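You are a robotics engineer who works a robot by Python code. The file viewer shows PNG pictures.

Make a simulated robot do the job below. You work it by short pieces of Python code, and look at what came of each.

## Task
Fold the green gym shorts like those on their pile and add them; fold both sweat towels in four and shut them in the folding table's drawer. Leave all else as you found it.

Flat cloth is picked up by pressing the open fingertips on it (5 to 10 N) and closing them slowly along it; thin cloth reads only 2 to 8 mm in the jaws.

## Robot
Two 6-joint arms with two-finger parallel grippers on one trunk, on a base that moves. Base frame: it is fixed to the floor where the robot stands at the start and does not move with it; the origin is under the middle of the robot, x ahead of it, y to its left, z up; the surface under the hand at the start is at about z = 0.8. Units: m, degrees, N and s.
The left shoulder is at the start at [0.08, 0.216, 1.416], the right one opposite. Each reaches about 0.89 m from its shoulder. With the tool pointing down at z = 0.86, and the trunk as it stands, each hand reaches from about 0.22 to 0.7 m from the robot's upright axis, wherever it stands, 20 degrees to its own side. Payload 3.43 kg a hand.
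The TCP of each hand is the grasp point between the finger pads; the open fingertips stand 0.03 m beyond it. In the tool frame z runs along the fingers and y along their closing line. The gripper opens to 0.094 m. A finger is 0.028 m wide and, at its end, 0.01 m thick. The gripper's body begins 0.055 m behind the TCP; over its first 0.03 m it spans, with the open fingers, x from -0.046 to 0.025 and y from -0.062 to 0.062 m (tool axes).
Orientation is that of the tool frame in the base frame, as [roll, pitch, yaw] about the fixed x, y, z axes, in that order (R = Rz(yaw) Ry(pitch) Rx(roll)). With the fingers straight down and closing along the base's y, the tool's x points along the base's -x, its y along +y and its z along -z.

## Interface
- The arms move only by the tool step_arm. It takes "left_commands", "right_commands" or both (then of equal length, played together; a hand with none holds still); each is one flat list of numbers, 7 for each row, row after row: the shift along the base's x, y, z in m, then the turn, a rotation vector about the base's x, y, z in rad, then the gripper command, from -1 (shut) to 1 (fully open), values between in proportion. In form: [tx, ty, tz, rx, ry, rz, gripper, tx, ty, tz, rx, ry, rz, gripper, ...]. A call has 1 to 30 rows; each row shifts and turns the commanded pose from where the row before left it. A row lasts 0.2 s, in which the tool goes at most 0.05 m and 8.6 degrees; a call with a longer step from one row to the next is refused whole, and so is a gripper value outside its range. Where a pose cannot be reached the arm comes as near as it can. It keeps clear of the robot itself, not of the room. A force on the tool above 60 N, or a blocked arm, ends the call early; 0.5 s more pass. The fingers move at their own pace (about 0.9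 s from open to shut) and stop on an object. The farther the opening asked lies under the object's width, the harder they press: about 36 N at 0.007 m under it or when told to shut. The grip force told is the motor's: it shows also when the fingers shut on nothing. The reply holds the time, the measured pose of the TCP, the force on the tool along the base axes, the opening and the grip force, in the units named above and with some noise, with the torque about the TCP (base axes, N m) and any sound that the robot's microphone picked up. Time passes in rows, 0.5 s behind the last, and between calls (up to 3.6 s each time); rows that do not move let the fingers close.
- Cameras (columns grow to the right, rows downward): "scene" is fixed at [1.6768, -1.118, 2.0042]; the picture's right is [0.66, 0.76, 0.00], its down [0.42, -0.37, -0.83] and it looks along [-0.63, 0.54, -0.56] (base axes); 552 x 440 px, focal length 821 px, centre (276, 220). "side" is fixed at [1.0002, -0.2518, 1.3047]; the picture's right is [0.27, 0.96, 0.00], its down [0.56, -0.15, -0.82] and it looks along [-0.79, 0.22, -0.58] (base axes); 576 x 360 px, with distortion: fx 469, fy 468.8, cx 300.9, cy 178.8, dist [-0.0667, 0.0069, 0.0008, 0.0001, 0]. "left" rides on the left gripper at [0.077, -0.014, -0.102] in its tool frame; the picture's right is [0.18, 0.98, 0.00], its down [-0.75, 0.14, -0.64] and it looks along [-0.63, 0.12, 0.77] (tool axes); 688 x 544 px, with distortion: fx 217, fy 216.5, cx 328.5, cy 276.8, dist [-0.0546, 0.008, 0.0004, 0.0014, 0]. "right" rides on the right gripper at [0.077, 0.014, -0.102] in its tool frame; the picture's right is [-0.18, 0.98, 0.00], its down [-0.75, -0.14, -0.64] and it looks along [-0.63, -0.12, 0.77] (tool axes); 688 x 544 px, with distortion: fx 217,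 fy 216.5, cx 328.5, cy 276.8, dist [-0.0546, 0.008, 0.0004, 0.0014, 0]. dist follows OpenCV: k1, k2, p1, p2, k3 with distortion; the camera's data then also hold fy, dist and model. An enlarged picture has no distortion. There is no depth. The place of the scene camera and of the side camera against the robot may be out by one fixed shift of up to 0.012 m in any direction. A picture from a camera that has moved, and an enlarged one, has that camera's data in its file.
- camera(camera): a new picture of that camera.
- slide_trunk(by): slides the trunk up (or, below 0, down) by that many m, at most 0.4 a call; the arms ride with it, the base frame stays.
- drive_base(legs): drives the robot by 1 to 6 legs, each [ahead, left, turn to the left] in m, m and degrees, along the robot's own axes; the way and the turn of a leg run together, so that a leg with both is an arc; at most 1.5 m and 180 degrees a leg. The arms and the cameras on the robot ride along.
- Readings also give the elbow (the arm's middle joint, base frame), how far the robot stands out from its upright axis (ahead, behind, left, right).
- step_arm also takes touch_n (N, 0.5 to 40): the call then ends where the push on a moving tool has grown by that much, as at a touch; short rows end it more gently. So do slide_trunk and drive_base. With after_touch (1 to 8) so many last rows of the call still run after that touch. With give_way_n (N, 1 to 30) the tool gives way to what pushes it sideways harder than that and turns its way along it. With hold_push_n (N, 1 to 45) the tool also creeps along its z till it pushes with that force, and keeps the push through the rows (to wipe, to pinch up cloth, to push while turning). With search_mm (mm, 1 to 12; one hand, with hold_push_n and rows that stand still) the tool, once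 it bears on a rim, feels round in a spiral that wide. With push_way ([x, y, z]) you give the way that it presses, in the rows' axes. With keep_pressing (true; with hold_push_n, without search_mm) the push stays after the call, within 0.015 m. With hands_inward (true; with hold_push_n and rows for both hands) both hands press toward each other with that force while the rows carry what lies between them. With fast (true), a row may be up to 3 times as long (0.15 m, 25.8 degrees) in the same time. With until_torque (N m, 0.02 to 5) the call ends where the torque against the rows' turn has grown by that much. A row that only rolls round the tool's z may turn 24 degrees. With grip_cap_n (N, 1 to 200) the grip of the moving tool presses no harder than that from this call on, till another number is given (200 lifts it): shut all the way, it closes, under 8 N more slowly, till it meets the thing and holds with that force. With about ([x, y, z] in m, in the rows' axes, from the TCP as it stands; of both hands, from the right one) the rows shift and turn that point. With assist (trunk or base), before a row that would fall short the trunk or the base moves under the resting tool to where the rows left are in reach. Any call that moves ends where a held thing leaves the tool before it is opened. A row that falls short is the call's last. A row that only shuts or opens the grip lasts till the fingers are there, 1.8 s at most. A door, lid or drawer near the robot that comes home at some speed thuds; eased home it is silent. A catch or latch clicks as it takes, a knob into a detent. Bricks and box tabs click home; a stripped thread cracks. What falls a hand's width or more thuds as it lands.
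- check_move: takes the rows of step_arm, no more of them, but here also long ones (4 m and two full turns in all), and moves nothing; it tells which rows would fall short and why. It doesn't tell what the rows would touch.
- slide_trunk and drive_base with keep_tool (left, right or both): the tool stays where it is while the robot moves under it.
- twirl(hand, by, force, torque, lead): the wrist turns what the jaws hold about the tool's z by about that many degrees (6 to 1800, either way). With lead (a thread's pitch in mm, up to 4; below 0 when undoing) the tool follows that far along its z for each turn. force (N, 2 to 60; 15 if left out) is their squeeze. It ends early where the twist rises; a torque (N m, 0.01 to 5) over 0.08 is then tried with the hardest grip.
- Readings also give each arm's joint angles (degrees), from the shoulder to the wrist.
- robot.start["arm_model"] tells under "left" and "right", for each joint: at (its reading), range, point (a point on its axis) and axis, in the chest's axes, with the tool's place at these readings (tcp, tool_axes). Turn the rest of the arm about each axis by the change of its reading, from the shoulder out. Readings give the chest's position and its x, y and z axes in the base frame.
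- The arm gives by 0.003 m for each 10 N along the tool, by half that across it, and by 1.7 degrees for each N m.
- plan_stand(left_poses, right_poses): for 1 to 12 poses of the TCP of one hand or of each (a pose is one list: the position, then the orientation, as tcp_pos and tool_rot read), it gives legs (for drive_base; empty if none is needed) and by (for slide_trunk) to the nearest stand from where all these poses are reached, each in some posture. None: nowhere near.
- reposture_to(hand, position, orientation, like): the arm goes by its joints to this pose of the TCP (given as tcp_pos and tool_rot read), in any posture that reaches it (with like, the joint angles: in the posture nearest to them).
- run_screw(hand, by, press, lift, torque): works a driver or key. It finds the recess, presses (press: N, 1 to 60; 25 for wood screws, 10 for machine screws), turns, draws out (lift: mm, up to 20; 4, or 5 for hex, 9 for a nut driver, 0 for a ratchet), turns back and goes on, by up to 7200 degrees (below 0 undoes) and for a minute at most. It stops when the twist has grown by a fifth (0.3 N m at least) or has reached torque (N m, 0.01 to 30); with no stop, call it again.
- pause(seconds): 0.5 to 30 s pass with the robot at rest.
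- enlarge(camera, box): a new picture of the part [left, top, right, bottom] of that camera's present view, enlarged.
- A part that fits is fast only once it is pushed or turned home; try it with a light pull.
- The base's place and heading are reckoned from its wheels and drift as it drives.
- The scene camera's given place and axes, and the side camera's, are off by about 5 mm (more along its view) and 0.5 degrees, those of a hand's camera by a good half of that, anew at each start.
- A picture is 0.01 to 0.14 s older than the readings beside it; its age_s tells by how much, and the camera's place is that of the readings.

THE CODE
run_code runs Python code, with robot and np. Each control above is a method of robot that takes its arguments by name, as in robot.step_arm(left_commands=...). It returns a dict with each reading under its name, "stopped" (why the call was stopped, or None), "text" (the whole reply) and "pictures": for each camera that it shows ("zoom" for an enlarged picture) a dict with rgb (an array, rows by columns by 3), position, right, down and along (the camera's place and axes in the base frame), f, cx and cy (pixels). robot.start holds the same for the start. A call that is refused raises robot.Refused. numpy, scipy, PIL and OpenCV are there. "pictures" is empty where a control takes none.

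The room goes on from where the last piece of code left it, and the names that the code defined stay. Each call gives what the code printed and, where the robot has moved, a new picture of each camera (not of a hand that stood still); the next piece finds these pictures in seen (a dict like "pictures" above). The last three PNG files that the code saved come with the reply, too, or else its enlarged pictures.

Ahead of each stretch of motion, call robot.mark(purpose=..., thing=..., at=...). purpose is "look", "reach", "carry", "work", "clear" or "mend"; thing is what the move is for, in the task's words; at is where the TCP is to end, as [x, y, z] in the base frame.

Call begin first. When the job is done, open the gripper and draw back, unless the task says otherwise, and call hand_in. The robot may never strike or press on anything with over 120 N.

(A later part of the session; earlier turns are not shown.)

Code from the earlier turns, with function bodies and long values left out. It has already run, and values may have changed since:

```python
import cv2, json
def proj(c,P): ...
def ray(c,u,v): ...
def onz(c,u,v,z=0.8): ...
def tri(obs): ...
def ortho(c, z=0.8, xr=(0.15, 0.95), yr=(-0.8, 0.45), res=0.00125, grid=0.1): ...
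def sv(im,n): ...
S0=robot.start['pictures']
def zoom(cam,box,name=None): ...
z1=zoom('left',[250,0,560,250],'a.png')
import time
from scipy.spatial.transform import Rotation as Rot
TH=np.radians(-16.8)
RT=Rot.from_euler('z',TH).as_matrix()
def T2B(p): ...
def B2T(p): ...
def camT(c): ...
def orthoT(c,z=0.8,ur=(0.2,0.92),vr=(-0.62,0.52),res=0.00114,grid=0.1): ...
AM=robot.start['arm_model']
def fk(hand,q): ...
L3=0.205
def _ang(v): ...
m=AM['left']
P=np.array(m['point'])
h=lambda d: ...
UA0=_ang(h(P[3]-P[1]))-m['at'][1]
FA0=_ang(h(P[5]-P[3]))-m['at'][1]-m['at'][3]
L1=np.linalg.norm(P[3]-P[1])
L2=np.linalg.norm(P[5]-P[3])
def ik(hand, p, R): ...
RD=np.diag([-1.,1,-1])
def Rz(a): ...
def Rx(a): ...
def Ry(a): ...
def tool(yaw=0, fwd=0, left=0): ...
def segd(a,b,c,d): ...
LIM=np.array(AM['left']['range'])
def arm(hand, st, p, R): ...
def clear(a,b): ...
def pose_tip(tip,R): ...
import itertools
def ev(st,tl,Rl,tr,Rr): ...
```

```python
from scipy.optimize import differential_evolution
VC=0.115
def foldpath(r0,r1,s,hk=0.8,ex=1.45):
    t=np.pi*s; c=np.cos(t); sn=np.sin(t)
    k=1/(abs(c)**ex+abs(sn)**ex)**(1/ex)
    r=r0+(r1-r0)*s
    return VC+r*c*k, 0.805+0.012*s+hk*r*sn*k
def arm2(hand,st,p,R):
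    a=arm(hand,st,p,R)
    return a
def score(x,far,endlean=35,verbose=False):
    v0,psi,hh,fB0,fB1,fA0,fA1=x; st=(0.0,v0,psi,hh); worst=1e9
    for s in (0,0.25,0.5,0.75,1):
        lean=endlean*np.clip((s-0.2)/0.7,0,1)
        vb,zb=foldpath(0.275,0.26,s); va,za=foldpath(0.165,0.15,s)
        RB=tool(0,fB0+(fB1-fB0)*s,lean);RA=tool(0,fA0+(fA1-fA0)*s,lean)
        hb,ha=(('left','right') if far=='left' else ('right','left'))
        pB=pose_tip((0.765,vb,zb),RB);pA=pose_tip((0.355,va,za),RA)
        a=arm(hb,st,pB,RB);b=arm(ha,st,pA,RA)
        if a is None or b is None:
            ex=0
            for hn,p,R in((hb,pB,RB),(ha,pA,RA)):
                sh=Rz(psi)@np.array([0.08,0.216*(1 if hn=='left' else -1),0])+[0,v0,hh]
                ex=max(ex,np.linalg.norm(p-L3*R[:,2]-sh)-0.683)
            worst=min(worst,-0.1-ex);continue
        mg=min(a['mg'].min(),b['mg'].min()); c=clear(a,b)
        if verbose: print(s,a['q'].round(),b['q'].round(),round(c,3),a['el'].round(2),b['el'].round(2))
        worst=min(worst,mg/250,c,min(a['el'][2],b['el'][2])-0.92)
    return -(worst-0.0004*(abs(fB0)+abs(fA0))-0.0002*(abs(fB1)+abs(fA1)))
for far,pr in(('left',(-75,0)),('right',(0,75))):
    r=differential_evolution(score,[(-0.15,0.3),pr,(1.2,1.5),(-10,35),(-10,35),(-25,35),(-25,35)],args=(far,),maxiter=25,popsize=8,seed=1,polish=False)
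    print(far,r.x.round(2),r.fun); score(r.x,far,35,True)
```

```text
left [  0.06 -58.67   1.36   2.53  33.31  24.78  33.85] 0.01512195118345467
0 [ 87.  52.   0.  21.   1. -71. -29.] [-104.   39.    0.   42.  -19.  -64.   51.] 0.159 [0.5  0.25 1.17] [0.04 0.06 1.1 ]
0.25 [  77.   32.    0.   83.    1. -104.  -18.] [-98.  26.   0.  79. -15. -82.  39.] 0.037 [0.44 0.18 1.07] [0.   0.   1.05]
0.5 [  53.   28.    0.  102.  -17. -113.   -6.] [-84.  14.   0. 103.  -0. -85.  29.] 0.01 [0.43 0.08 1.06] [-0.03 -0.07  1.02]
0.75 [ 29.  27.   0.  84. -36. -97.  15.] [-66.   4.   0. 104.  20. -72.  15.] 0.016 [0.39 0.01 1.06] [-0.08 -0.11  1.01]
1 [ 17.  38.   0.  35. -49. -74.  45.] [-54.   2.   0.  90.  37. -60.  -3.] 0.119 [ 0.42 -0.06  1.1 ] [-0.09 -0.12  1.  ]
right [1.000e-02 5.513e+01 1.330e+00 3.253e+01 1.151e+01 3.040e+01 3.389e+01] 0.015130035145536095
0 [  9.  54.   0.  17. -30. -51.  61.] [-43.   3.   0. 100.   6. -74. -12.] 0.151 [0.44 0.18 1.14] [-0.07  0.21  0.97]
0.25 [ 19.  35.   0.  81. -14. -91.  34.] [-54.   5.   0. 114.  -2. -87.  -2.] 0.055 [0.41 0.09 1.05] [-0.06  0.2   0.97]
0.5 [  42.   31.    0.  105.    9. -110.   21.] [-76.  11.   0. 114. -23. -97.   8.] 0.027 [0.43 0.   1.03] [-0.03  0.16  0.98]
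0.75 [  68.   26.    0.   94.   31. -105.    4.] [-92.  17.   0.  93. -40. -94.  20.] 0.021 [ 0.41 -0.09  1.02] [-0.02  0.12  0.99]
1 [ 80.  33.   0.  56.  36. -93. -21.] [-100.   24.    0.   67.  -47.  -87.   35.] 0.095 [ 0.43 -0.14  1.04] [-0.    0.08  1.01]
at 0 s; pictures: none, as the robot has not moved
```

```python
def keyposes(D,fB0,fB1,fA0,fA1,endlean=35):
    K=[]
    # (stance index, tipB, tipA, lean, frac)
    K.append((0,(0.765,0.39,0.805),(0.355,0.28,0.805),0,0))
    K.append((0,(0.765,0.30,0.90),(0.355,0.245,0.85),5,0.2))
    K.append((0,(0.765,VC+D/2,0.98),(0.355,VC+D/2,0.885),15,0.4))
    K.append((1,(0.765,VC-D/2,0.98),(0.355,VC-D/2,0.885),15,0.4))
    K.append((1,(0.765,-0.075,0.90),(0.355,-0.005,0.85),25,0.7))
    K.append((1,(0.765,-0.145,0.817),(0.355,-0.035,0.817),endlean,1))
    return [(i,b,tool(0,fB0+(fB1-fB0)*f,l),a,tool(0,fA0+(fA1-fA0)*f,l)) for i,b,a,l,f in K]
def score2(x,verbose=False):
    v0,psi,hh,D,fB0,fB1,fA0,fA1=x; worst=1e9
    for i,tb,RB,ta,RA in keyposes(D,fB0,fB1,fA0,fA1):
        st=(0.0,v0-D*i,psi,hh)
        pB=pose_tip(tb,RB);pA=pose_tip(ta,RA)
        a=arm('left',st,pB,RB);b=arm('right',st,pA,RA)
        if a is None or b is None:
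            ex=0
            for hn,p,R in(('left',pB,RB),('right',pA,RA)):
                sh=Rz(psi)@np.array([0.08,0.216*(1 if hn=='left' else -1),0])+[0,st[1],hh]
                ex=max(ex,np.linalg.norm(p-L3*R[:,2]-sh)-0.683)
            worst=min(worst,-0.1-ex);continue
        mg=min(a['mg'].min(),b['mg'].min()); c=clear(a,b)
        if verbose: print(i,a['q'].round(),b['q'].round(),round(c,3),a['el'].round(2),b['el'].round(2))
        worst=min(worst,mg/250,c,min(a['el'][2],b['el'][2])-0.92)
    return -(worst-0.0008*(abs(fB0)+abs(fA0))-0.0002*(abs(fB1)+abs(fA1)))
for seed in (1,2):
    r=differential_evolution(score2,[(-0.1,0.14),(-65,0),(1.2,1.5),(0.1,0.22),(-10,35),(-10,35),(-25,35),(-25,35)],maxiter=40,popsize=8,seed=seed,polish=False)
    print(r.x.round(2),r.fun); score2(r.x,True)
```

```text
[  0.09 -39.49   1.41   0.22   7.23  22.57  33.48  31.65] -0.012326606976682983
0 [ 58.  44.   0.  28.   3. -65. -20.] [-93.  28.   0.  49. -31. -60.  65.] 0.173 [0.46 0.3  1.17] [0.05 0.04 1.11]
0 [ 47.  29.   0.  71.  -3. -89.  -9.] [-89.  18.   0.  73. -24. -67.  55.] 0.073 [0.41 0.24 1.11] [ 0.02 -0.01  1.08]
0 [  35.   29.    0.   84.  -16. -100.   -2.] [-84.  11.   0.  88. -14. -66.  51.] 0.056 [0.41 0.19 1.11] [ 0.   -0.05  1.06]
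1 [  35.   29.    0.   84.  -16. -100.   -2.] [-84.  11.   0.  88. -14. -66.  51.] 0.056 [ 0.41 -0.03  1.11] [ 0.   -0.27  1.06]
1 [ 22.  27.   0.  69. -29. -86.  13.] [-79.   7.   0.  86.  -5. -53.  49.] 0.062 [ 0.39 -0.07  1.1 ] [-0.02 -0.29  1.05]
1 [ 11.  43.   0.  20. -45. -66.  42.] [-72.   2.   0.  82.  12. -40.  36.] 0.169 [ 0.44 -0.14  1.17] [-0.03 -0.32  1.05]
[  0.13 -46.6    1.41   0.19   1.71  29.77  29.33  33.81] -0.01652217043218665
0 [ 64.  49.   0.  17.   1. -64. -17.] [-92.  25.   0.  55. -24. -61.  54.] 0.197 [0.5  0.31 1.2 ] [0.03 0.06 1.1 ]
0 [ 53.  29.   0.  71.  -4. -92.  -7.] [-88.  16.   0.  77. -18. -67.  46.] 0.074 [0.42 0.25 1.12] [-0.    0.02  1.08]
0 [  39.   27.    0.   86.  -17. -101.    1.] [-81.   8.   0.  91.  -7. -66.  40.] 0.056 [0.41 0.2  1.11] [-0.03 -0.02  1.06]
1 [  39.   27.    0.   86.  -17. -101.    1.] [-81.   8.   0.  91.  -7. -66.  40.] 0.056 [0.41 0.   1.11] [-0.03 -0.22  1.06]
1 [ 24.  25.   0.  71. -30. -84.  18.] [-75.   3.   0.  89.   4. -52.  34.] 0.063 [ 0.38 -0.04  1.1 ] [-0.05 -0.24  1.06]
1 [ 13.  39.   0.  26. -50. -64.  47.] [-67.  -0.   0.  83.  23. -40.  19.] 0.157 [ 0.42 -0.11  1.15] [-0.07 -0.25  1.05]
at 0 s; pictures: none, as the robot has not moved
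```

```python
z7=zoom('left',[320,0,440,60],'a.png')
z8=zoom('scene',[150,370,340,440],'b.png')
z9=zoom('scene',[0,250,110,440],'c.png')
```

```text
at 0 s; pictures: a.png, b.png, c.png
```

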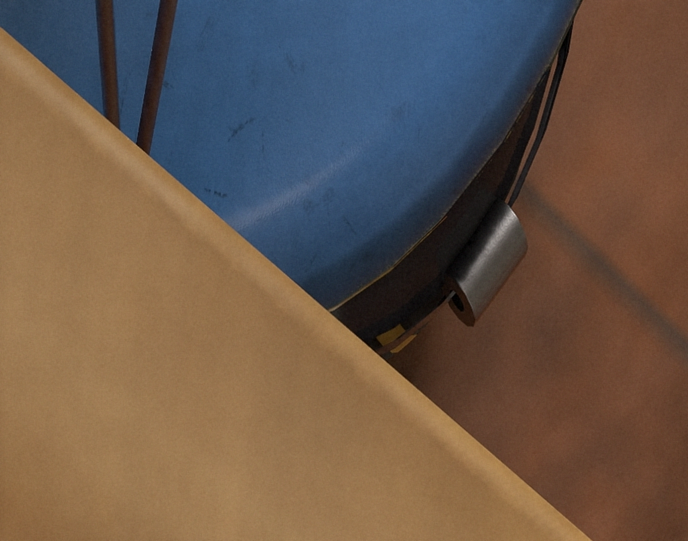

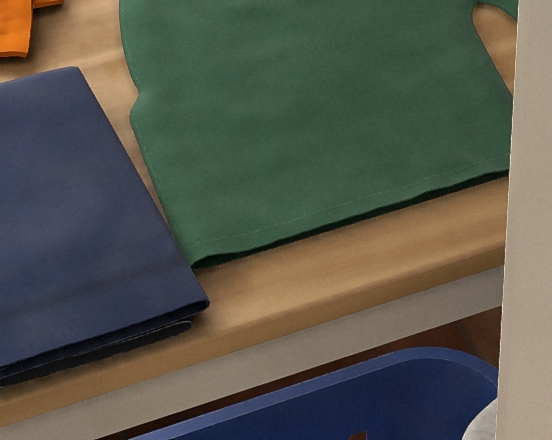

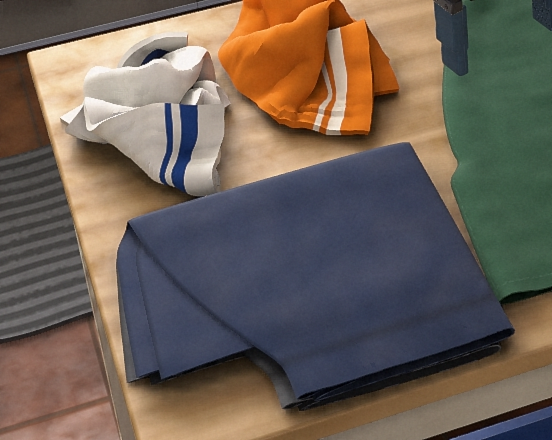

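```python
pts=[(582,2),(560,50),(530,105),(490,165),(440,222),(390,270),(332,311)]
for z in (0.1,0.15,0.2,0.25,0.3,0.35):
    P=np.array([onz(z7,u,v,z)[:2] for u,v in pts])
    A=np.c_[2*P,np.ones(len(P))]; s=np.linalg.lstsq(A,(P**2).sum(1),rcond=None)[0]
    print(z,'centre',s[:2].round(3),'r',np.sqrt(s[2]+s[:2]@s[:2]).round(3),'radii',np.linalg.norm(P,axis=1).round(3))
print(robot.plan_stand(left_poses=[list(T2B((0.765,0.39,0.835)))+[180,0,163.2]],right_poses=[list(T2B((0.355,0.28,0.835)))+[180,0,163.2]])['text'])
```

```text
0.1 centre [0.018 0.127] r 0.195 radii [0.323 0.323 0.321 0.318 0.311 0.304 0.295]
0.15 centre [0.036 0.126] r 0.185 radii [0.316 0.317 0.316 0.314 0.309 0.304 0.296]
0.2 centre [0.055 0.125] r 0.175 radii [0.31  0.312 0.312 0.311 0.308 0.304 0.298]
0.25 centre [0.073 0.124] r 0.165 radii [0.306 0.307 0.309 0.309 0.307 0.305 0.3  ]
0.3 centre [0.092 0.124] r 0.154 radii [0.302 0.304 0.307 0.308 0.307 0.306 0.303]
0.35 centre [0.11  0.123] r 0.144 radii [0.3   0.303 0.306 0.308 0.308 0.308 0.306]
legs: [[0.675, 0.6, 0.0], [0.0, 0.0, -60.0]]
by: -0.1
at 0 s; pictures: scene, side
```

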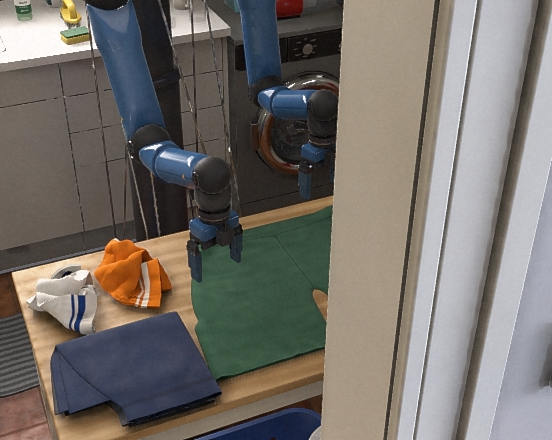

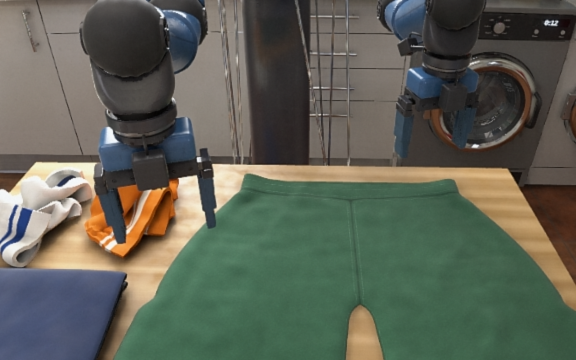

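```python
from scipy.interpolate import PchipInterpolator
from scipy.spatial.transform import RotationSpline, Slerp
ST=dict(robot.start); GR={'left':0.094,'right':0.094}; PIC=dict(S0)
def upd(r,quiet=False):
    for k,v in r.items():
        if k not in('pictures',): ST[k]=v
    PIC.update(r.get('pictures') or {})
    if not quiet: show(r)
    return r
def P_(h): return B2T(ST[h+'_tcp_pos'])
def R_(h): return RT.T@Rot.from_euler('xyz',ST[h+'_tool_rot'],degrees=True).as_matrix()
def tip_(h): return P_(h)+0.03*R_(h)[:,2]
def stance():
    x,y,hd=ST['robot x, y, heading']; p=B2T((x,y,0)); return (p[0],p[1],hd-np.degrees(TH),ST['chest position'][2])
def show(r=None):
    if r is not None:
        if r.get('stopped'): print('STOPPED:',r['stopped'])
        known=('time','left_','right_','trunk travel','robot x','stands out','chest')
        ex=[l for l in r['text'].split('\n') if not l.startswith(known)]
        if ex: print(' | '.join(ex))
    for h in('left','right'):
        print(' ',h,'tip',tip_(h).round(4),'z',R_(h)[:,2].round(2),'w',ST[h+'_gripper_width'],'gF',ST[h+'_finger_force'],'F',B2T(ST[h+'_wrist_force']).round(1),'q',np.round(ST[h+'_joint angles']))
    print('  stance',np.round(stance(),3),'t',ST['time'])
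def g2c(w): return float(np.clip(2*w/0.094-1,-1,1))
def mark(purpose,thing,at): robot.mark(purpose=purpose,thing=thing,at=[float(x) for x in T2B(at)])
def plan(keys,speed=0.035,rs=6.0,ease=True,minrows=1,start=None):
    # keys: {hand:[(tip,R,width),...]} equal lengths; tips in the table frame. returns samples {hand:[(tcp,R,w)]}
    K={}
    for h,ks in keys.items():
        L=[start[h] if start else (tip_(h),R_(h),GR[h])]
        for k in ks:
            t=L[-1][0] if k[0] is None else np.array(k[0],float)
            R=L[-1][1] if len(k)<2 or k[1] is None else k[1]
            w=L[-1][2] if len(k)<3 or k[2] is None else k[2]
            L.append((t,R,w))
        K[h]=L
    n=len(next(iter(K.values()))); ts=[0]
    for i in range(1,n):
        d=0.3
        for L in K.values():
            d=max(d,np.linalg.norm(pose_tip(*L[i][:2])-pose_tip(*L[i-1][:2]))/speed,np.degrees(Rot.from_matrix(L[i][1]@L[i-1][1].T).magnitude())/rs)
        ts.append(ts[-1]+d)
    ts=np.array(ts); N=max(minrows,int(np.ceil(ts[-1]+(1.0 if ease and ts[-1]>2 else 0))))
    while True:
        wgt=np.ones(N)
        if ease and N>3: wgt[0]=0.5; wgt[-1]=0.45
        if ease and N>7: wgt[1]=0.85; wgt[-2]=0.8
        tt=np.r_[0,np.cumsum(wgt)]/wgt.sum()*ts[-1]; tt[-1]=ts[-1]
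        out={}; ok=True
        for h,L in K.items():
            p=PchipInterpolator(ts,np.array([l[0] for l in L]))(tt)
            Rs=Slerp(ts,Rot.from_matrix(np.array([l[1] for l in L])))(tt).as_matrix()
            w=np.interp(tt,ts,[l[2] for l in L])
            out[h]=[(pose_tip(p[i],Rs[i]),Rs[i],w[i]) for i in range(N+1)]
            for a,b in zip(out[h],out[h][1:]):
                if np.linalg.norm(a[0]-b[0])>0.049 or np.degrees(Rot.from_matrix(b[1]@a[1].T).magnitude())>8.4: ok=False
        if ok: return out
        N+=1
def rows(S):
    o=[]
    for a,b in zip(S,S[1:]):
        o.append(list(RT@(b[0]-a[0]))+list(RT@Rot.from_matrix(b[1]@a[1].T).as_rotvec())+[g2c(b[2])])
    return o
def flat(rw): return [float(x) for r in rw for x in r]
def audit(S,st=None,other=None):
    st=st or stance(); N=len(next(iter(S.values()))); wm=(999,);wc=(9,);we=9;bad=[];dq=0;pq={}
    for i in range(N):
        A={}
        for h in('left','right'):
            p,R=(S[h][i][:2] if h in S else (other[h] if other else (P_(h),R_(h))))
            A[h]=arm(h,st,p,R)
            if A[h] is None: bad.append((h,i)); continue
            if h in S:
                if A[h]['mg'].min()<wm[0]: wm=(round(float(A[h]['mg'].min()),1),h,i,'joint',int(A[h]['mg'].argmin()))
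                we=min(we,A[h]['el'][2])
                if h in pq: dq=max(dq,np.abs(A[h]['q']-pq[h]).max())
                pq[h]=A[h]['q']
        if A['left'] and A['right']:
            c=clear(A['left'],A['right'])
            if c<wc[0]: wc=(round(float(c),3),i)
    print('rows',N-1,'unreach',bad,'margin',wm,'clear',wc,'elbow z',round(we,2),'max dq',round(dq))
    return not bad and wm[0]>0
def chk(S):
    kw={h+'_commands':flat(rows(S[h])[:30]) for h in S}
    print('check:',robot.check_move(**kw)['text'])
def run(S,quiet=False,**kw):
    RW={h:rows(S[h]) for h in S}; N=len(next(iter(RW.values())))
    for i in range(0,N,30):
        r=robot.step_arm(**{h+'_commands':flat(RW[h][i:i+30]) for h in S},**kw)
        for h in S: GR[h]=S[h][min(i+30,N)][2]
        upd(r,True)
        if r['stopped']: break
    if not quiet: show(r)
    return r
def leg_to(u,v,psi):
    s=stance(); d=Rz(-s[2])@np.array([u-s[0],v-s[1],0]); th=np.radians(psi-s[2])
    if abs(th)>1e-3:
        V=np.array([[np.sin(th),-(1-np.cos(th))],[1-np.cos(th),np.sin(th)]])/th
        a=np.linalg.solve(V,d[:2])
    else: a=d[:2]
    return [float(a[0]),float(a[1]),float(psi-s[2])]
show()
for st in [(0,0.11,-42,1.4155),(0,0.11,-45,1.4155),(0,0.12,-40,1.4155)]:
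    for fb,fa in((0,12),(5,12),(8,15)):
        print(st,fb,fa,ev(st,(0.765,0.395,0.80),tool(0,fb),(0.35,0.285,0.80),tool(0,fa)))
print(leg_to(0,0.11,-43))
```

```text
left tip [0.3894 0.2461 0.9159] z [-0.  0. -1.] w 0.094 gF 0.1 F [0. 0. 0.] q [ -14.    5.    0.  108.    0. -114.   14.]
  right tip [ 0.6205 -0.1195  0.9404] z [ 0. -0. -1.] w 0.094 gF 0.0 F [0. 0. 0.] q [   9.   23.    0.   88.    0. -111.   -9.]
  stance [-1.000e-03 -2.000e-03  1.670e+01  1.416e+00] t 0.0
(0, 0.11, -42, 1.4155) 0 12 None
(0, 0.11, -42, 1.4155) 5 12 None
(0, 0.11, -42, 1.4155) 8 15 (np.float64(18.92273692472628), np.float64(0.11016208953616838), np.float64(1.143121362458039))
(0, 0.11, -45, 1.4155) 0 12 None
(0, 0.11, -45, 1.4155) 5 12 None
(0, 0.11, -45, 1.4155) 8 15 (np.float64(17.10909864067635), np.float64(0.10856705972017805), np.float64(1.1493926099683895))
(0, 0.12, -40, 1.4155) 0 12 None
(0, 0.12, -40, 1.4155) 5 12 None
(0, 0.12, -40, 1.4155) 8 15 (np.float64(20.875048844065503), np.float64(0.105769295451417), np.float64(1.1305560898895763))
[-0.025383890162876885, 0.11427715112444353, -59.7]
at 0 s; pictures: none, as the robot has not moved
```

```python
np.set_printoptions(suppress=True,linewidth=160)
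for hh,fb in((1.4155,9),(1.39,5),(1.37,0)):
    print(hh); score2((0.11,-43,hh,0.2,fb,28,14,36),True)
```

```text
1.4155
0 [ 62.  39.   0.  36.   3. -66. -20.] [-88.  36.   0.  40. -11. -66.  48.] 0.081 [0.45 0.29 1.16] [0.09 0.07 1.15]
0 [ 50.  26.   0.  74.  -3. -87.  -8.] [-85.  23.   0.  69.  -9. -75.  43.] 0.006 [0.4  0.24 1.11] [0.04 0.01 1.1 ]
0 [ 36.  26.   0.  88. -16. -98.  -0.] [-80.  13.   0.  87.  -2. -74.  40.] 0.011 [0.39 0.19 1.1 ] [ 0.01 -0.03  1.07]
1 [ 36.  26.   0.  88. -16. -98.  -0.] [-80.  13.   0.  87.  -2. -74.  40.] 0.011 [ 0.39 -0.01  1.1 ] [ 0.01 -0.23  1.07]
1 [ 22.  25.   0.  71. -30. -83.  16.] [-76.   5.   0.  87.   3. -55.  38.] 0.045 [ 0.38 -0.05  1.1 ] [-0.03 -0.26  1.06]
1 [ 11.  39.   0.  25. -49. -64.  45.] [-70.  -0.   0.  82.  14. -35.  31.] 0.169 [ 0.43 -0.12  1.16] [-0.06 -0.29  1.05]
1.39
0 [ 61.  40.   0.  38.   2. -74. -19.] [-88.  34.   0.  49. -10. -73.  47.] 0.074 [0.46 0.3  1.14] [0.08 0.06 1.11]
0 [ 50.  29.   0.  75.  -4. -94.  -8.] [-85.  23.   0.  74.  -9. -80.  43.] 0.007 [0.41 0.24 1.09] [0.04 0.01 1.07]
0 [  36.   28.    0.   88.  -17. -103.   -1.] [-80.  14.   0.  91.  -2. -78.  39.] 0.011 [0.41 0.19 1.09] [ 0.01 -0.03  1.05]
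1 [  36.   28.    0.   88.  -17. -103.   -1.] [-80.  14.   0.  91.  -2. -78.  39.] 0.011 [ 0.41 -0.01  1.09] [ 0.01 -0.23  1.05]
1 [ 22.  25.   0.  75. -30. -88.  14.] [-76.   5.   0.  92.   3. -59.  39.] 0.035 [ 0.38 -0.05  1.08] [-0.03 -0.26  1.03]
1 [ 11.  34.   0.  40. -46. -71.  37.] [-70.  -1.   0.  88.  13. -40.  33.] 0.122 [ 0.4  -0.11  1.11] [-0.06 -0.29  1.03]
1.37
0 [ 61.  45.   0.  33.  -0. -78. -18.] [-88.  33.   0.  54. -10. -77.  46.] 0.087 [0.48 0.3  1.14] [0.07 0.06 1.09]
0 [ 50.  32.   0.  73.  -4. -99.  -8.] [-85.  23.   0.  78.  -9. -83.  42.] 0.012 [0.43 0.24 1.08] [0.04 0.01 1.05]
0 [  37.   32.    0.   87.  -17. -108.   -2.] [-80.  14.   0.  94.  -2. -82.  39.] 0.015 [0.43 0.19 1.08] [ 0.01 -0.03  1.03]
1 [  37.   32.    0.   87.  -17. -108.   -2.] [-80.  14.   0.  94.  -2. -82.  39.] 0.015 [ 0.43 -0.01  1.08] [ 0.01 -0.23  1.03]
1 [ 22.  27.   0.  77. -29. -92.  12.] [-76.   5.   0.  95.   3. -63.  39.] 0.032 [ 0.39 -0.06  1.06] [-0.03 -0.26  1.01]
1 [ 11.  32.   0.  48. -45. -75.  33.] [-70.  -2.   0.  92.  12. -43.  34.] 0.097 [ 0.39 -0.1   1.08] [-0.07 -0.29  1.01]
at 0 s; pictures: none, as the robot has not moved
```

```python
mark('reach','green gym shorts',(0.765,0.39,0.86))
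r=upd(robot.drive_base(legs=[leg_to(0,0.11,-43)]))
print(r['pictures'].keys())
```

```text
left tip [ 0.4116 -0.0985  0.9155] z [-0. -0. -1.] w 0.094 gF 0.1 F [-1.  -1.6  1. ] q [ -14.    5.    0.  108.    0. -114.   14.]
  right tip [ 0.2129 -0.4826  0.9399] z [-0.  0. -1.] w 0.094 gF 0.1 F [-0.4 -0.2  0.5] q [   9.   23.    0.   88.    0. -111.   -9.]
  stance [  0.002   0.11  -42.8     1.416] t 3.1
dict_keys([])
at 3 s; pictures: scene, right, left, side
```

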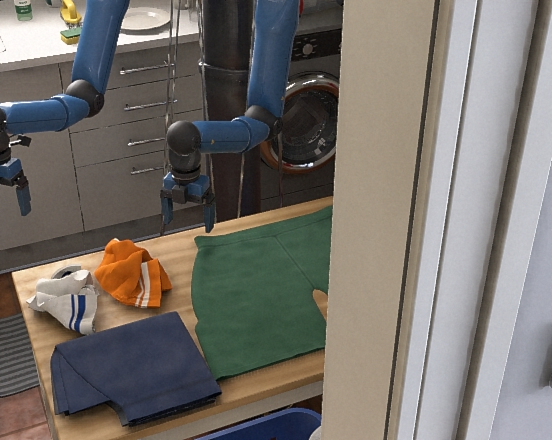

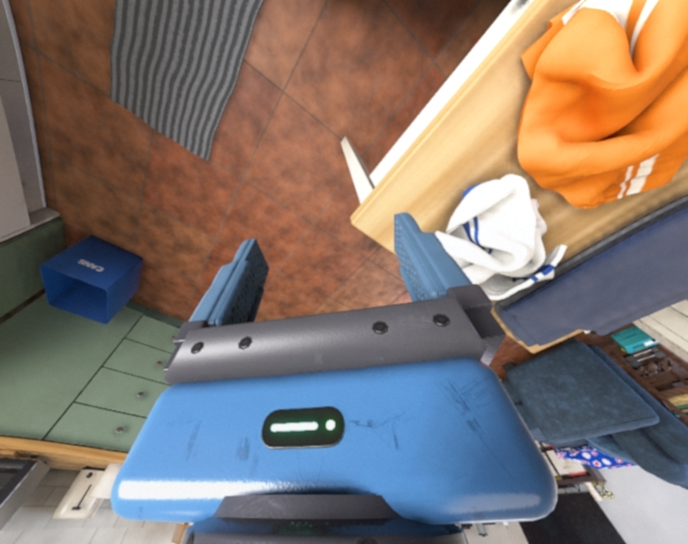

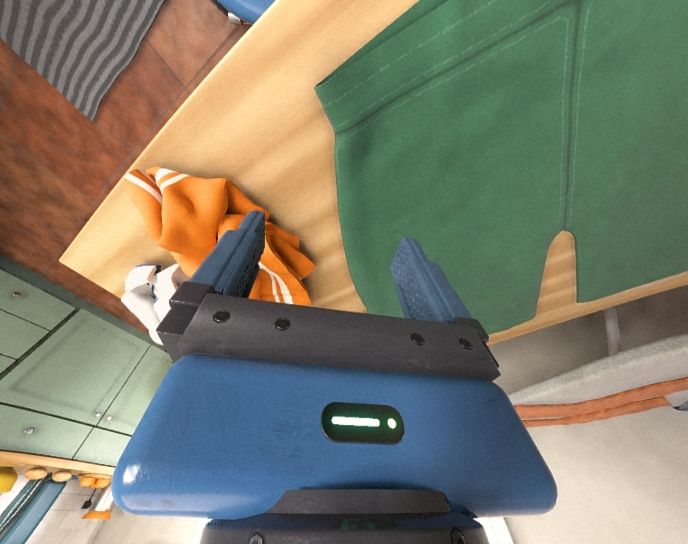

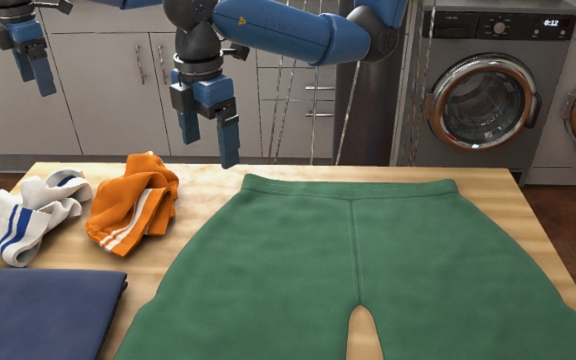

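```python
S1=dict(seen)
za=zoom('right',[430,0,580,120],'a.png')
zb_=zoom('right',[400,0,688,310],'b.png')
sv(orthoT(S1['left'],0.805),'c.png')
print(B2T(onz(S1['right'],351,218,0.8)),B2T(onz(S1['left'],60,260,0.8)))
```

```text
[ 0.26505983 -0.5020803   0.8       ] [ 0.27811209 -0.48915888  0.8       ]
at 3 s; pictures: a.png, b.png, c.png
```

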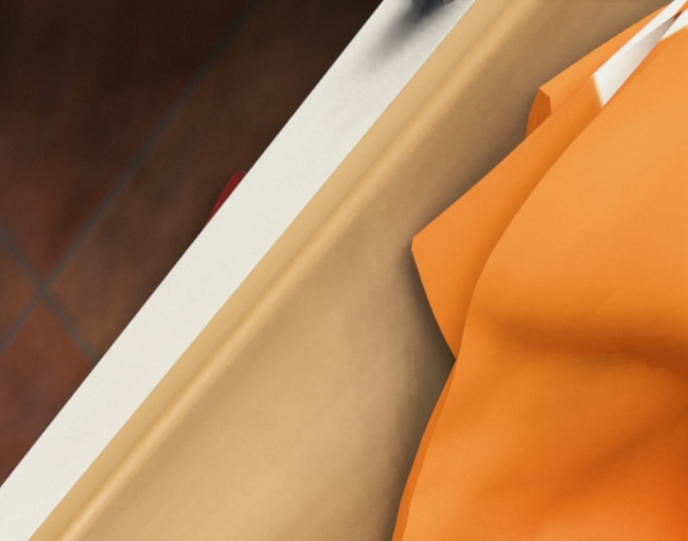

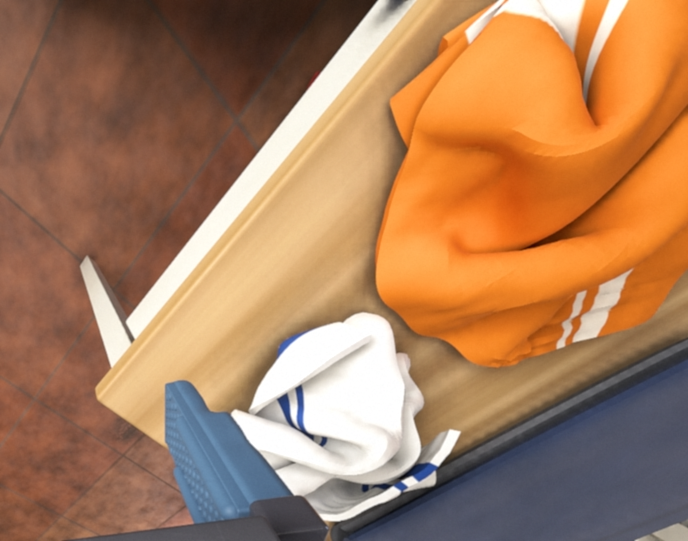

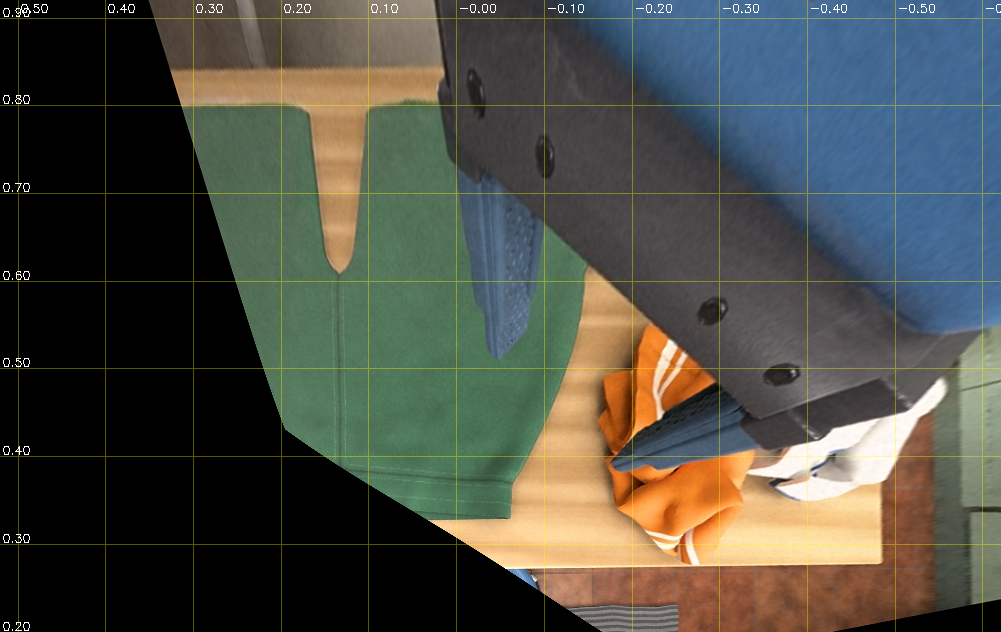

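```python
def fingers(state,h):
    p=np.array(state[h+'_tcp_pos']);R=Rot.from_euler('xyz',state[h+'_tool_rot'],degrees=True).as_matrix();w=state[h+'_gripper_width']
    return [p+R@np.array([0,s*(w/2+0.005),0.03]) for s in(-1,1)]
def crop(c,center,half=40,k=5,pts=()):
    u,v=center; u0=int(u-half);v0=int(v-half)
    M=np.array([[k,0,-u0*k+(k-1)/2],[0,k,-v0*k+(k-1)/2]],float)
    im=cv2.warpAffine(c['rgb'],M,(2*half*k,2*half*k),flags=cv2.INTER_CUBIC)
    for p in pts:
        q=M@np.r_[p,1]; cv2.drawMarker(im,(int(q[0]),int(q[1])),(255,0,0),cv2.MARKER_CROSS,12,1)
    return im
out=[]
for state,S in((robot.start,S0),(ST,S1)):
    row=[]
    for cam,h in(('side','left'),('side','right'),('scene','left')):
        uv=proj(S[cam],np.array(fingers(state,h))); row.append(crop(S[cam],uv.mean(0),60,3,uv)); print(cam,h,uv.round(1).tolist())
    out.append(np.hstack(row))
sv(np.vstack(out),'a.png')
print({k:S1['side'][k] for k in('position','along')})
```

```text
side left [[405.4, 153.0], [463.5, 144.1]]
side right [[121.6, 237.1], [211.3, 221.8]]
scene left [[312.6, 197.5], [342.5, 183.0]]
side left [[197.8, 141.4], [238.5, 165.9]]
side right [[28.8, 79.0], [48.6, 94.0]]
scene left [[180.5, 222.8], [221.5, 230.8]]
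{'position': array([ 1.0002, -0.252 ,  1.3047]), 'along': array([-0.7881,  0.2168, -0.5761])}
at 3 s; pictures: a.png
```

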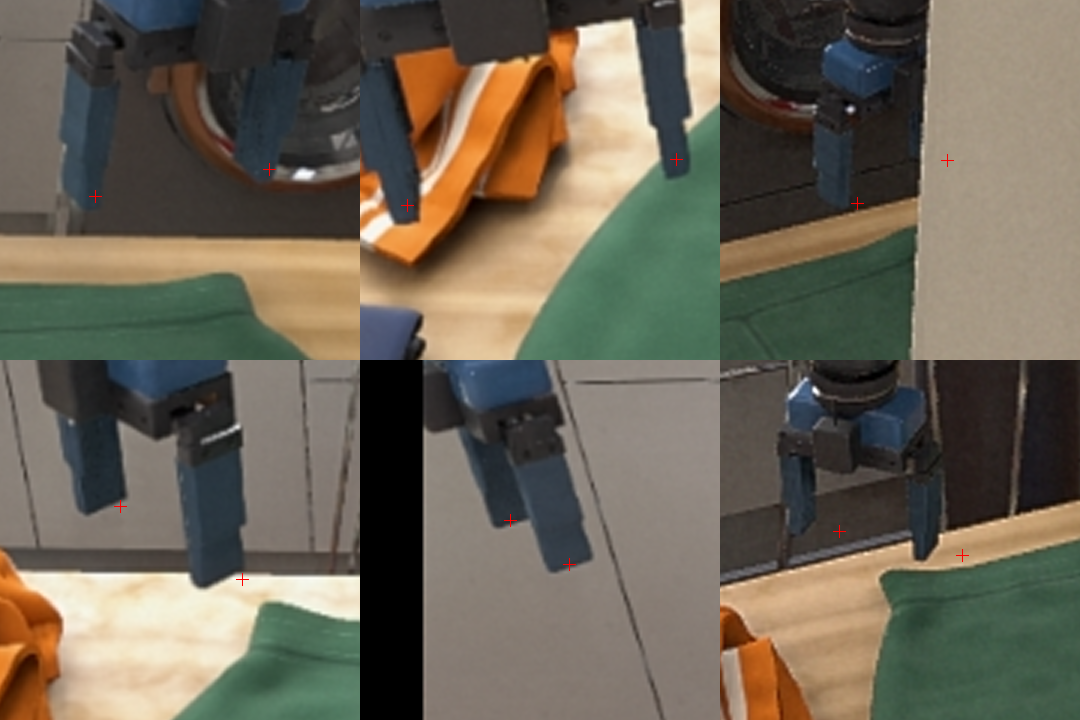

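```python
S=plan({'left':[((0.62,0.14,0.91),tool(-18,8),0.075),((0.74,0.36,0.885),tool(-3,12),0.062),((0.76,0.405,0.86),tool(0,12),0.06)],
        'right':[((0.29,-0.15,0.93),tool(-22,8),0.075),((0.34,0.2,0.895),tool(-4,14),0.062),((0.35,0.295,0.86),tool(0,14),0.06)]},speed=0.045)
audit(S); chk(S)
```

```text
rows 19 unreach [] margin (1.5, 'left', 0, 'joint', 4) clear (-0.015, 16) elbow z 1.05 max dq 11
check: right hand would fall short: row 12, 13, 14, 15, 16, 17, 18, 19 (row 12: the arm would meet the robot's body; short by 0.041 m and 2.0 degrees; no clear posture reaches the last pose from here; it does with the base -0.318 m ahead and 0.318 to the left; with assist the robot looks for a place from which the rows are in reach)
at 3 s; pictures: scene, side
```

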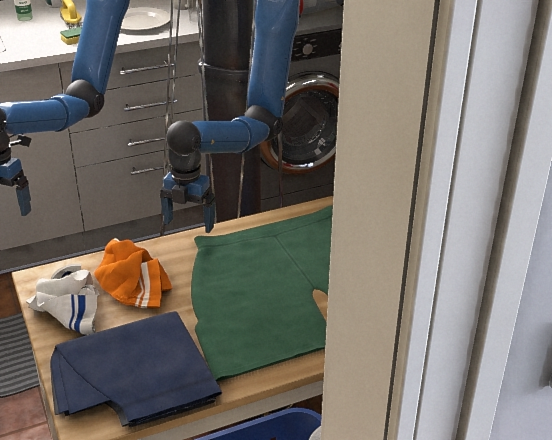

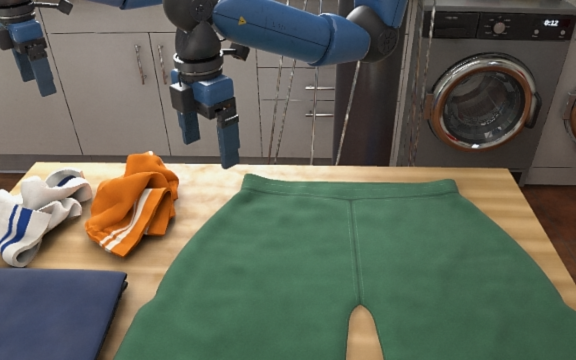

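```python
S=plan({'left':[((0.62,0.14,0.91),tool(-18,8),0.075),((0.74,0.36,0.885),tool(-3,12),0.062),((0.76,0.405,0.86),tool(0,12),0.06)],
        'right':[((0.255,-0.32,0.935),tool(-30,8),0.085),((0.29,-0.16,0.925),tool(-20,14),0.075),((0.30,-0.11,0.92),tool(-16,16),0.07)]},speed=0.045)
ok=audit(S); t=robot.check_move(**{h+'_commands':flat(rows(S[h])) for h in S})['text']; print(t)
if ok and 'short' not in t:
    mark('reach','green gym shorts (left hem corner)',(0.76,0.405,0.89))
    run(S)
```

```text
rows 15 unreach [] margin (1.5, 'left', 0, 'joint', 4) clear (0.263, 15) elbow z 1.05 max dq 9
every row is in reach
left joints allow a turn about the tool's z of: [150.0, -190.0] | right joints allow a turn about the tool's z of: [150.0, -180.0]
  left tip [0.7596 0.4055 0.8601] z [ 0.21  0.   -0.98] w 0.061 gF 0.1 F [-0.9 -1.1  0.5] q [ 63.  31.   0.  59.   4. -79. -21.]
  right tip [ 0.3003 -0.1091  0.9199] z [ 0.27 -0.08 -0.96] w 0.069 gF 0.0 F [ 0.2 -2.3  0.5] q [-44.  -3.   0. 117.  -5. -98.  16.]
  stance [  0.002   0.11  -42.8     1.416] t 6.9
at 7 s; pictures: scene, right, left, side
```

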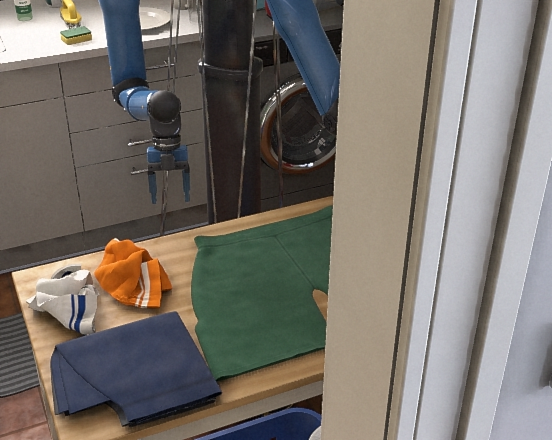

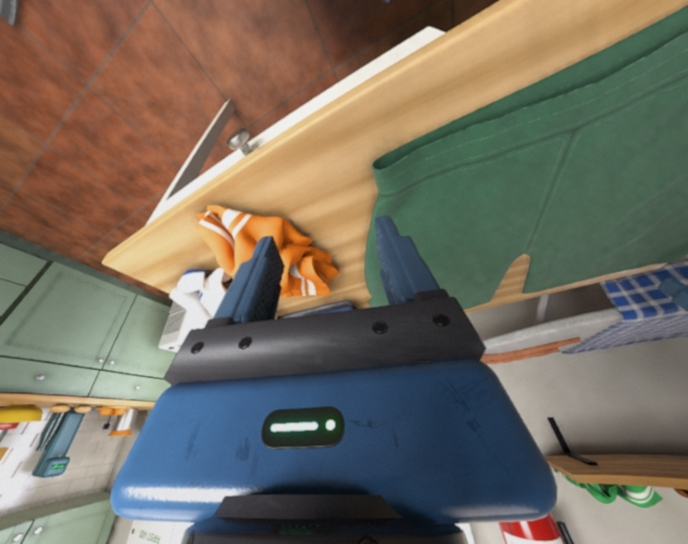

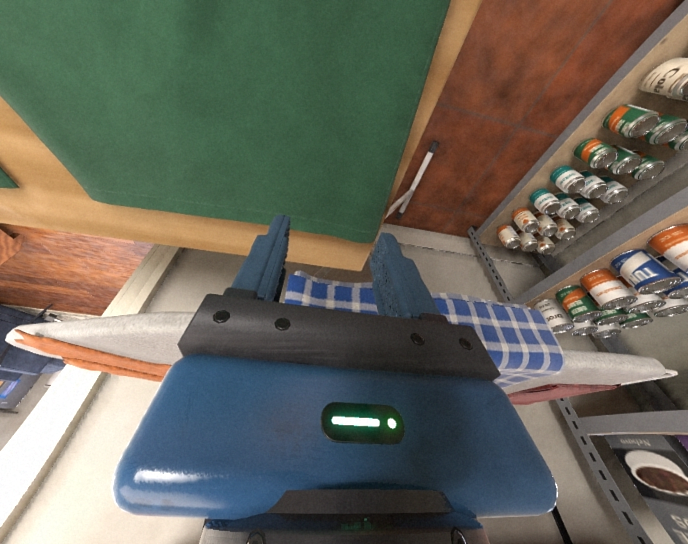

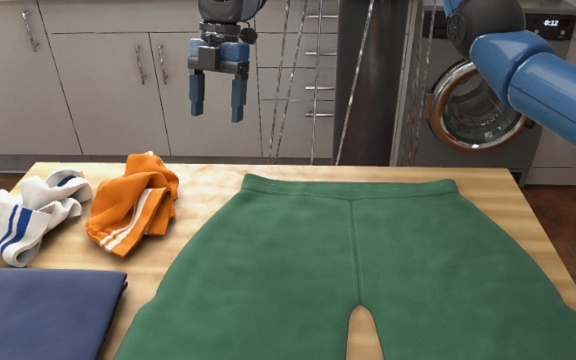

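```python
S2=dict(seen); ST2=dict(ST)
zk=zoom('right',[140,10,460,240],'a.png')
zk2=zoom('right',[200,100,290,175])
zs=zoom('side',[170,40,270,140])
a=orthoT(S2['left'],0.803,(0.6,0.92),(0.05,0.52),0.0008,0.05); b=orthoT(S2['right'],0.803,(0.2,0.52),(-0.2,0.27),0.0008,0.05)
sv(np.hstack([a,b]),'b.png'); sv(zk2['rgb'],'c.png')
S=plan({'right':[((0.34,0.2,0.89),tool(-4,16),0.062),((0.35,0.295,0.86),tool(0,15),0.06)]},speed=0.045)
audit(S); chk(S)
```

```text
Traceback (most recent call last):
  File "code20", line 7, in <module>
    sv(np.hstack([a,b]),'b.png'); sv(zk2['rgb'],'c.png')
       ~~~~~~~~~^^^^^^^
ValueError: all the input array dimensions except for the concatenation axis must match exactly, but along dimension 0, the array at index 0 has size 401 and the array at index 1 has size 400
at 7 s; pictures: a.png
```

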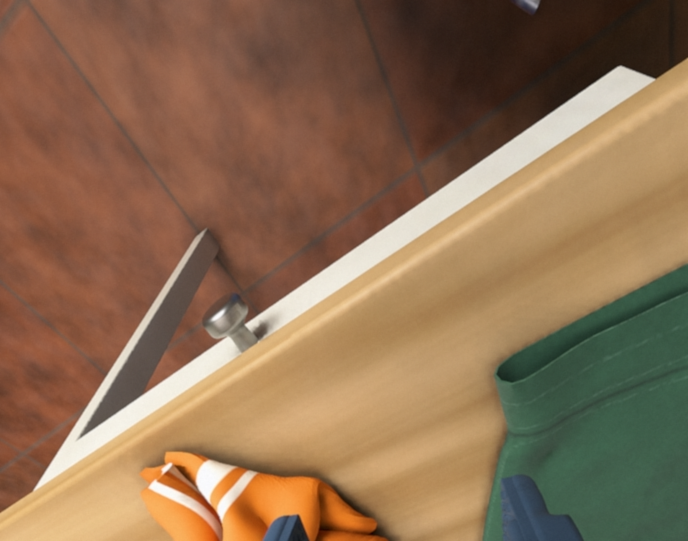

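```python
def hs(*ims):
    H=max(i.shape[0] for i in ims)
    return np.hstack([np.pad(i,((0,H-i.shape[0]),(0,4),(0,0))) for i in ims])
sv(hs(a,b),'b.png'); sv(zk2['rgb'],'c.png')
S=plan({'right':[((0.34,0.2,0.89),tool(-4,16),0.062),((0.35,0.295,0.86),tool(0,15),0.06)]},speed=0.045)
audit(S); chk(S)
```

```text
rows 11 unreach [] margin (16.5, 'right', 2, 'joint', 4) clear (0.011, 10) elbow z 1.05 max dq 10
check: right hand would fall short: row 3, 4, 5, 6, 7, 8, 9, 10, 11 (row 3: the arm would meet the robot's body; short by 0.005 m and 0.0 degrees; no clear posture reaches the last pose from here; it does with the base -0.212 m ahead and 0.212 to the left; with assist the robot looks for a place from which the rows are in reach)
at 7 s; pictures: scene, side, b.png, c.png
```

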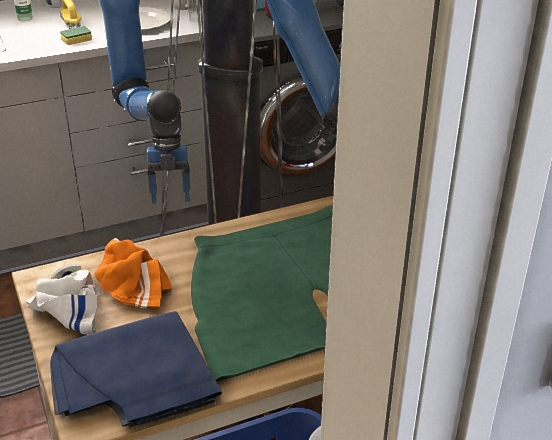

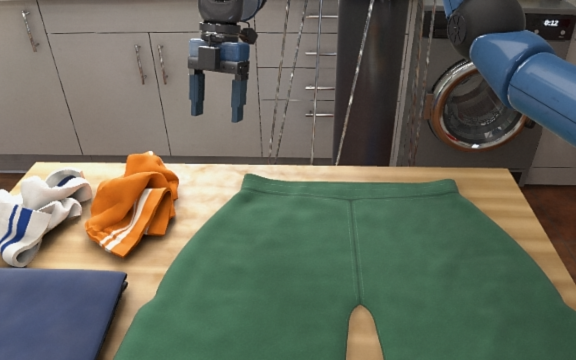

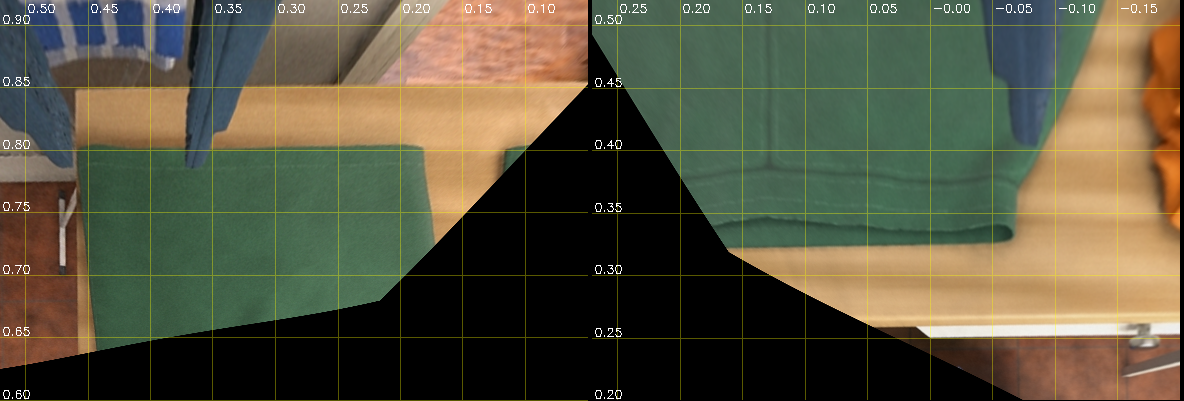

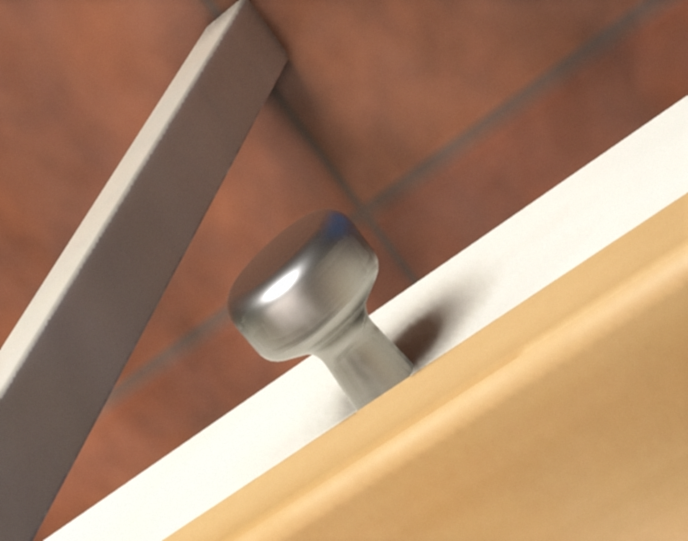

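```python
def chkpose(h,p,R):
    row=list(RT@(np.array(p)-P_(h)))+list(RT@Rot.from_matrix(R@R_(h).T).as_rotvec())+[0.5]
    return robot.check_move(**{h+'_commands':[float(x) for x in row]})['text']
def qpose(h,q):
    p,R,_=fk(h,q); s=stance(); Rc=Rz(s[2])
    return Rc@p+np.array([s[0],s[1],s[3]]),Rc@R
t0=time.time()
for q2 in (-10,5,20,35,50):
    line=''
    for q1 in (-35,-45,-55,-65,-75,-85,-95):
        p,R=qpose('right',[q1,q2,0,95-q2*1.5,0,-80,20])
        t=chkpose('right',p,R)
        line+=' %d:%s'%(q1,'ok ' if 'short' not in t else ('BODY' if 'body' in t else 'oth'))+('' if 'no clear' in t or 'short' not in t else '*')
    print(q2,line)
print(time.time()-t0)
```

```text
-10  -35:ok  -45:ok  -55:ok  -65:BODY -75:BODY -85:BODY -95:BODY
5  -35:ok  -45:ok  -55:ok  -65:BODY -75:BODY -85:BODY -95:BODY
20  -35:ok  -45:ok  -55:ok  -65:BODY -75:BODY -85:BODY -95:BODY
35  -35:ok  -45:ok  -55:ok  -65:BODY -75:BODY -85:BODY -95:BODY
50  -35:ok  -45:ok  -55:ok  -65:BODY -75:BODY -85:BODY -95:BODY
4.399396896362305
at 7 s; pictures: scene, side
```

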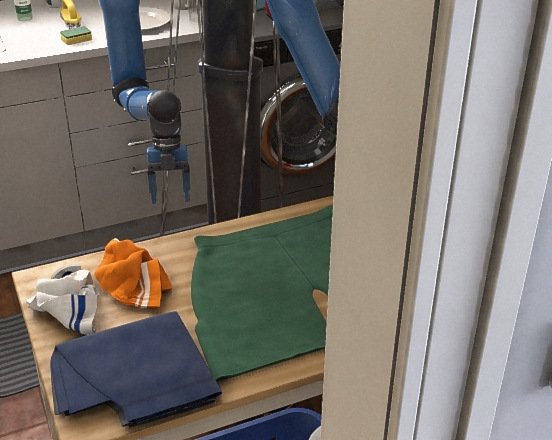

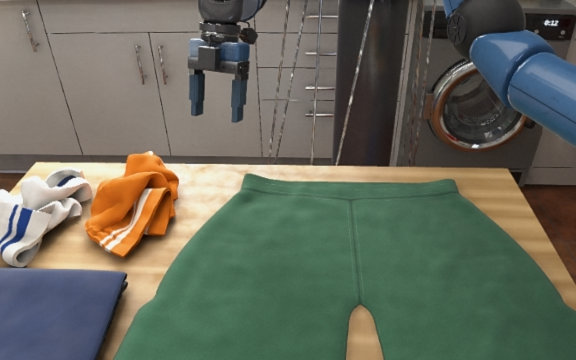

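```python
for q2 in (5,35,70):
    line=''
    for q1 in (-54,-56,-58,-60,-62,-64):
        p,R=qpose('right',[q1,q2,0,max(20,95-q2*1.5),0,-80,20])
        t=chkpose('right',p,R)
        line+=' %d:%s'%(q1,'ok ' if 'short' not in t else ('BODY' if 'body' in t else 'oth'))
    print(q2,line)
print([ (i,arm('right',stance(),*s[:2])['q'].round(1).tolist()) for i,s in enumerate(S['right'][:5])])
```

```text
5  -54:ok  -56:ok  -58:BODY -60:BODY -62:BODY -64:BODY
35  -54:ok  -56:ok  -58:BODY -60:BODY -62:BODY -64:BODY
70  -54:ok  -56:BODY -58:BODY -60:BODY -62:BODY -64:BODY
[(0, [-44.9, -3.1, 0.0, 116.8, -5.2, -98.1, 16.9]), (1, [-48.5, -2.4, 0.0, 116.0, -5.9, -98.3, 19.5]), (2, [-54.4, -0.9, 0.0, 114.2, -7.1, -98.5, 23.6]), (3, [-60.8, 1.4, 0.0, 111.1, -8.2, -98.4, 28.0]), (4, [-66.5, 4.3, 0.0, 107.1, -9.1, -97.8, 31.9])]
at 7 s; pictures: scene, side
```

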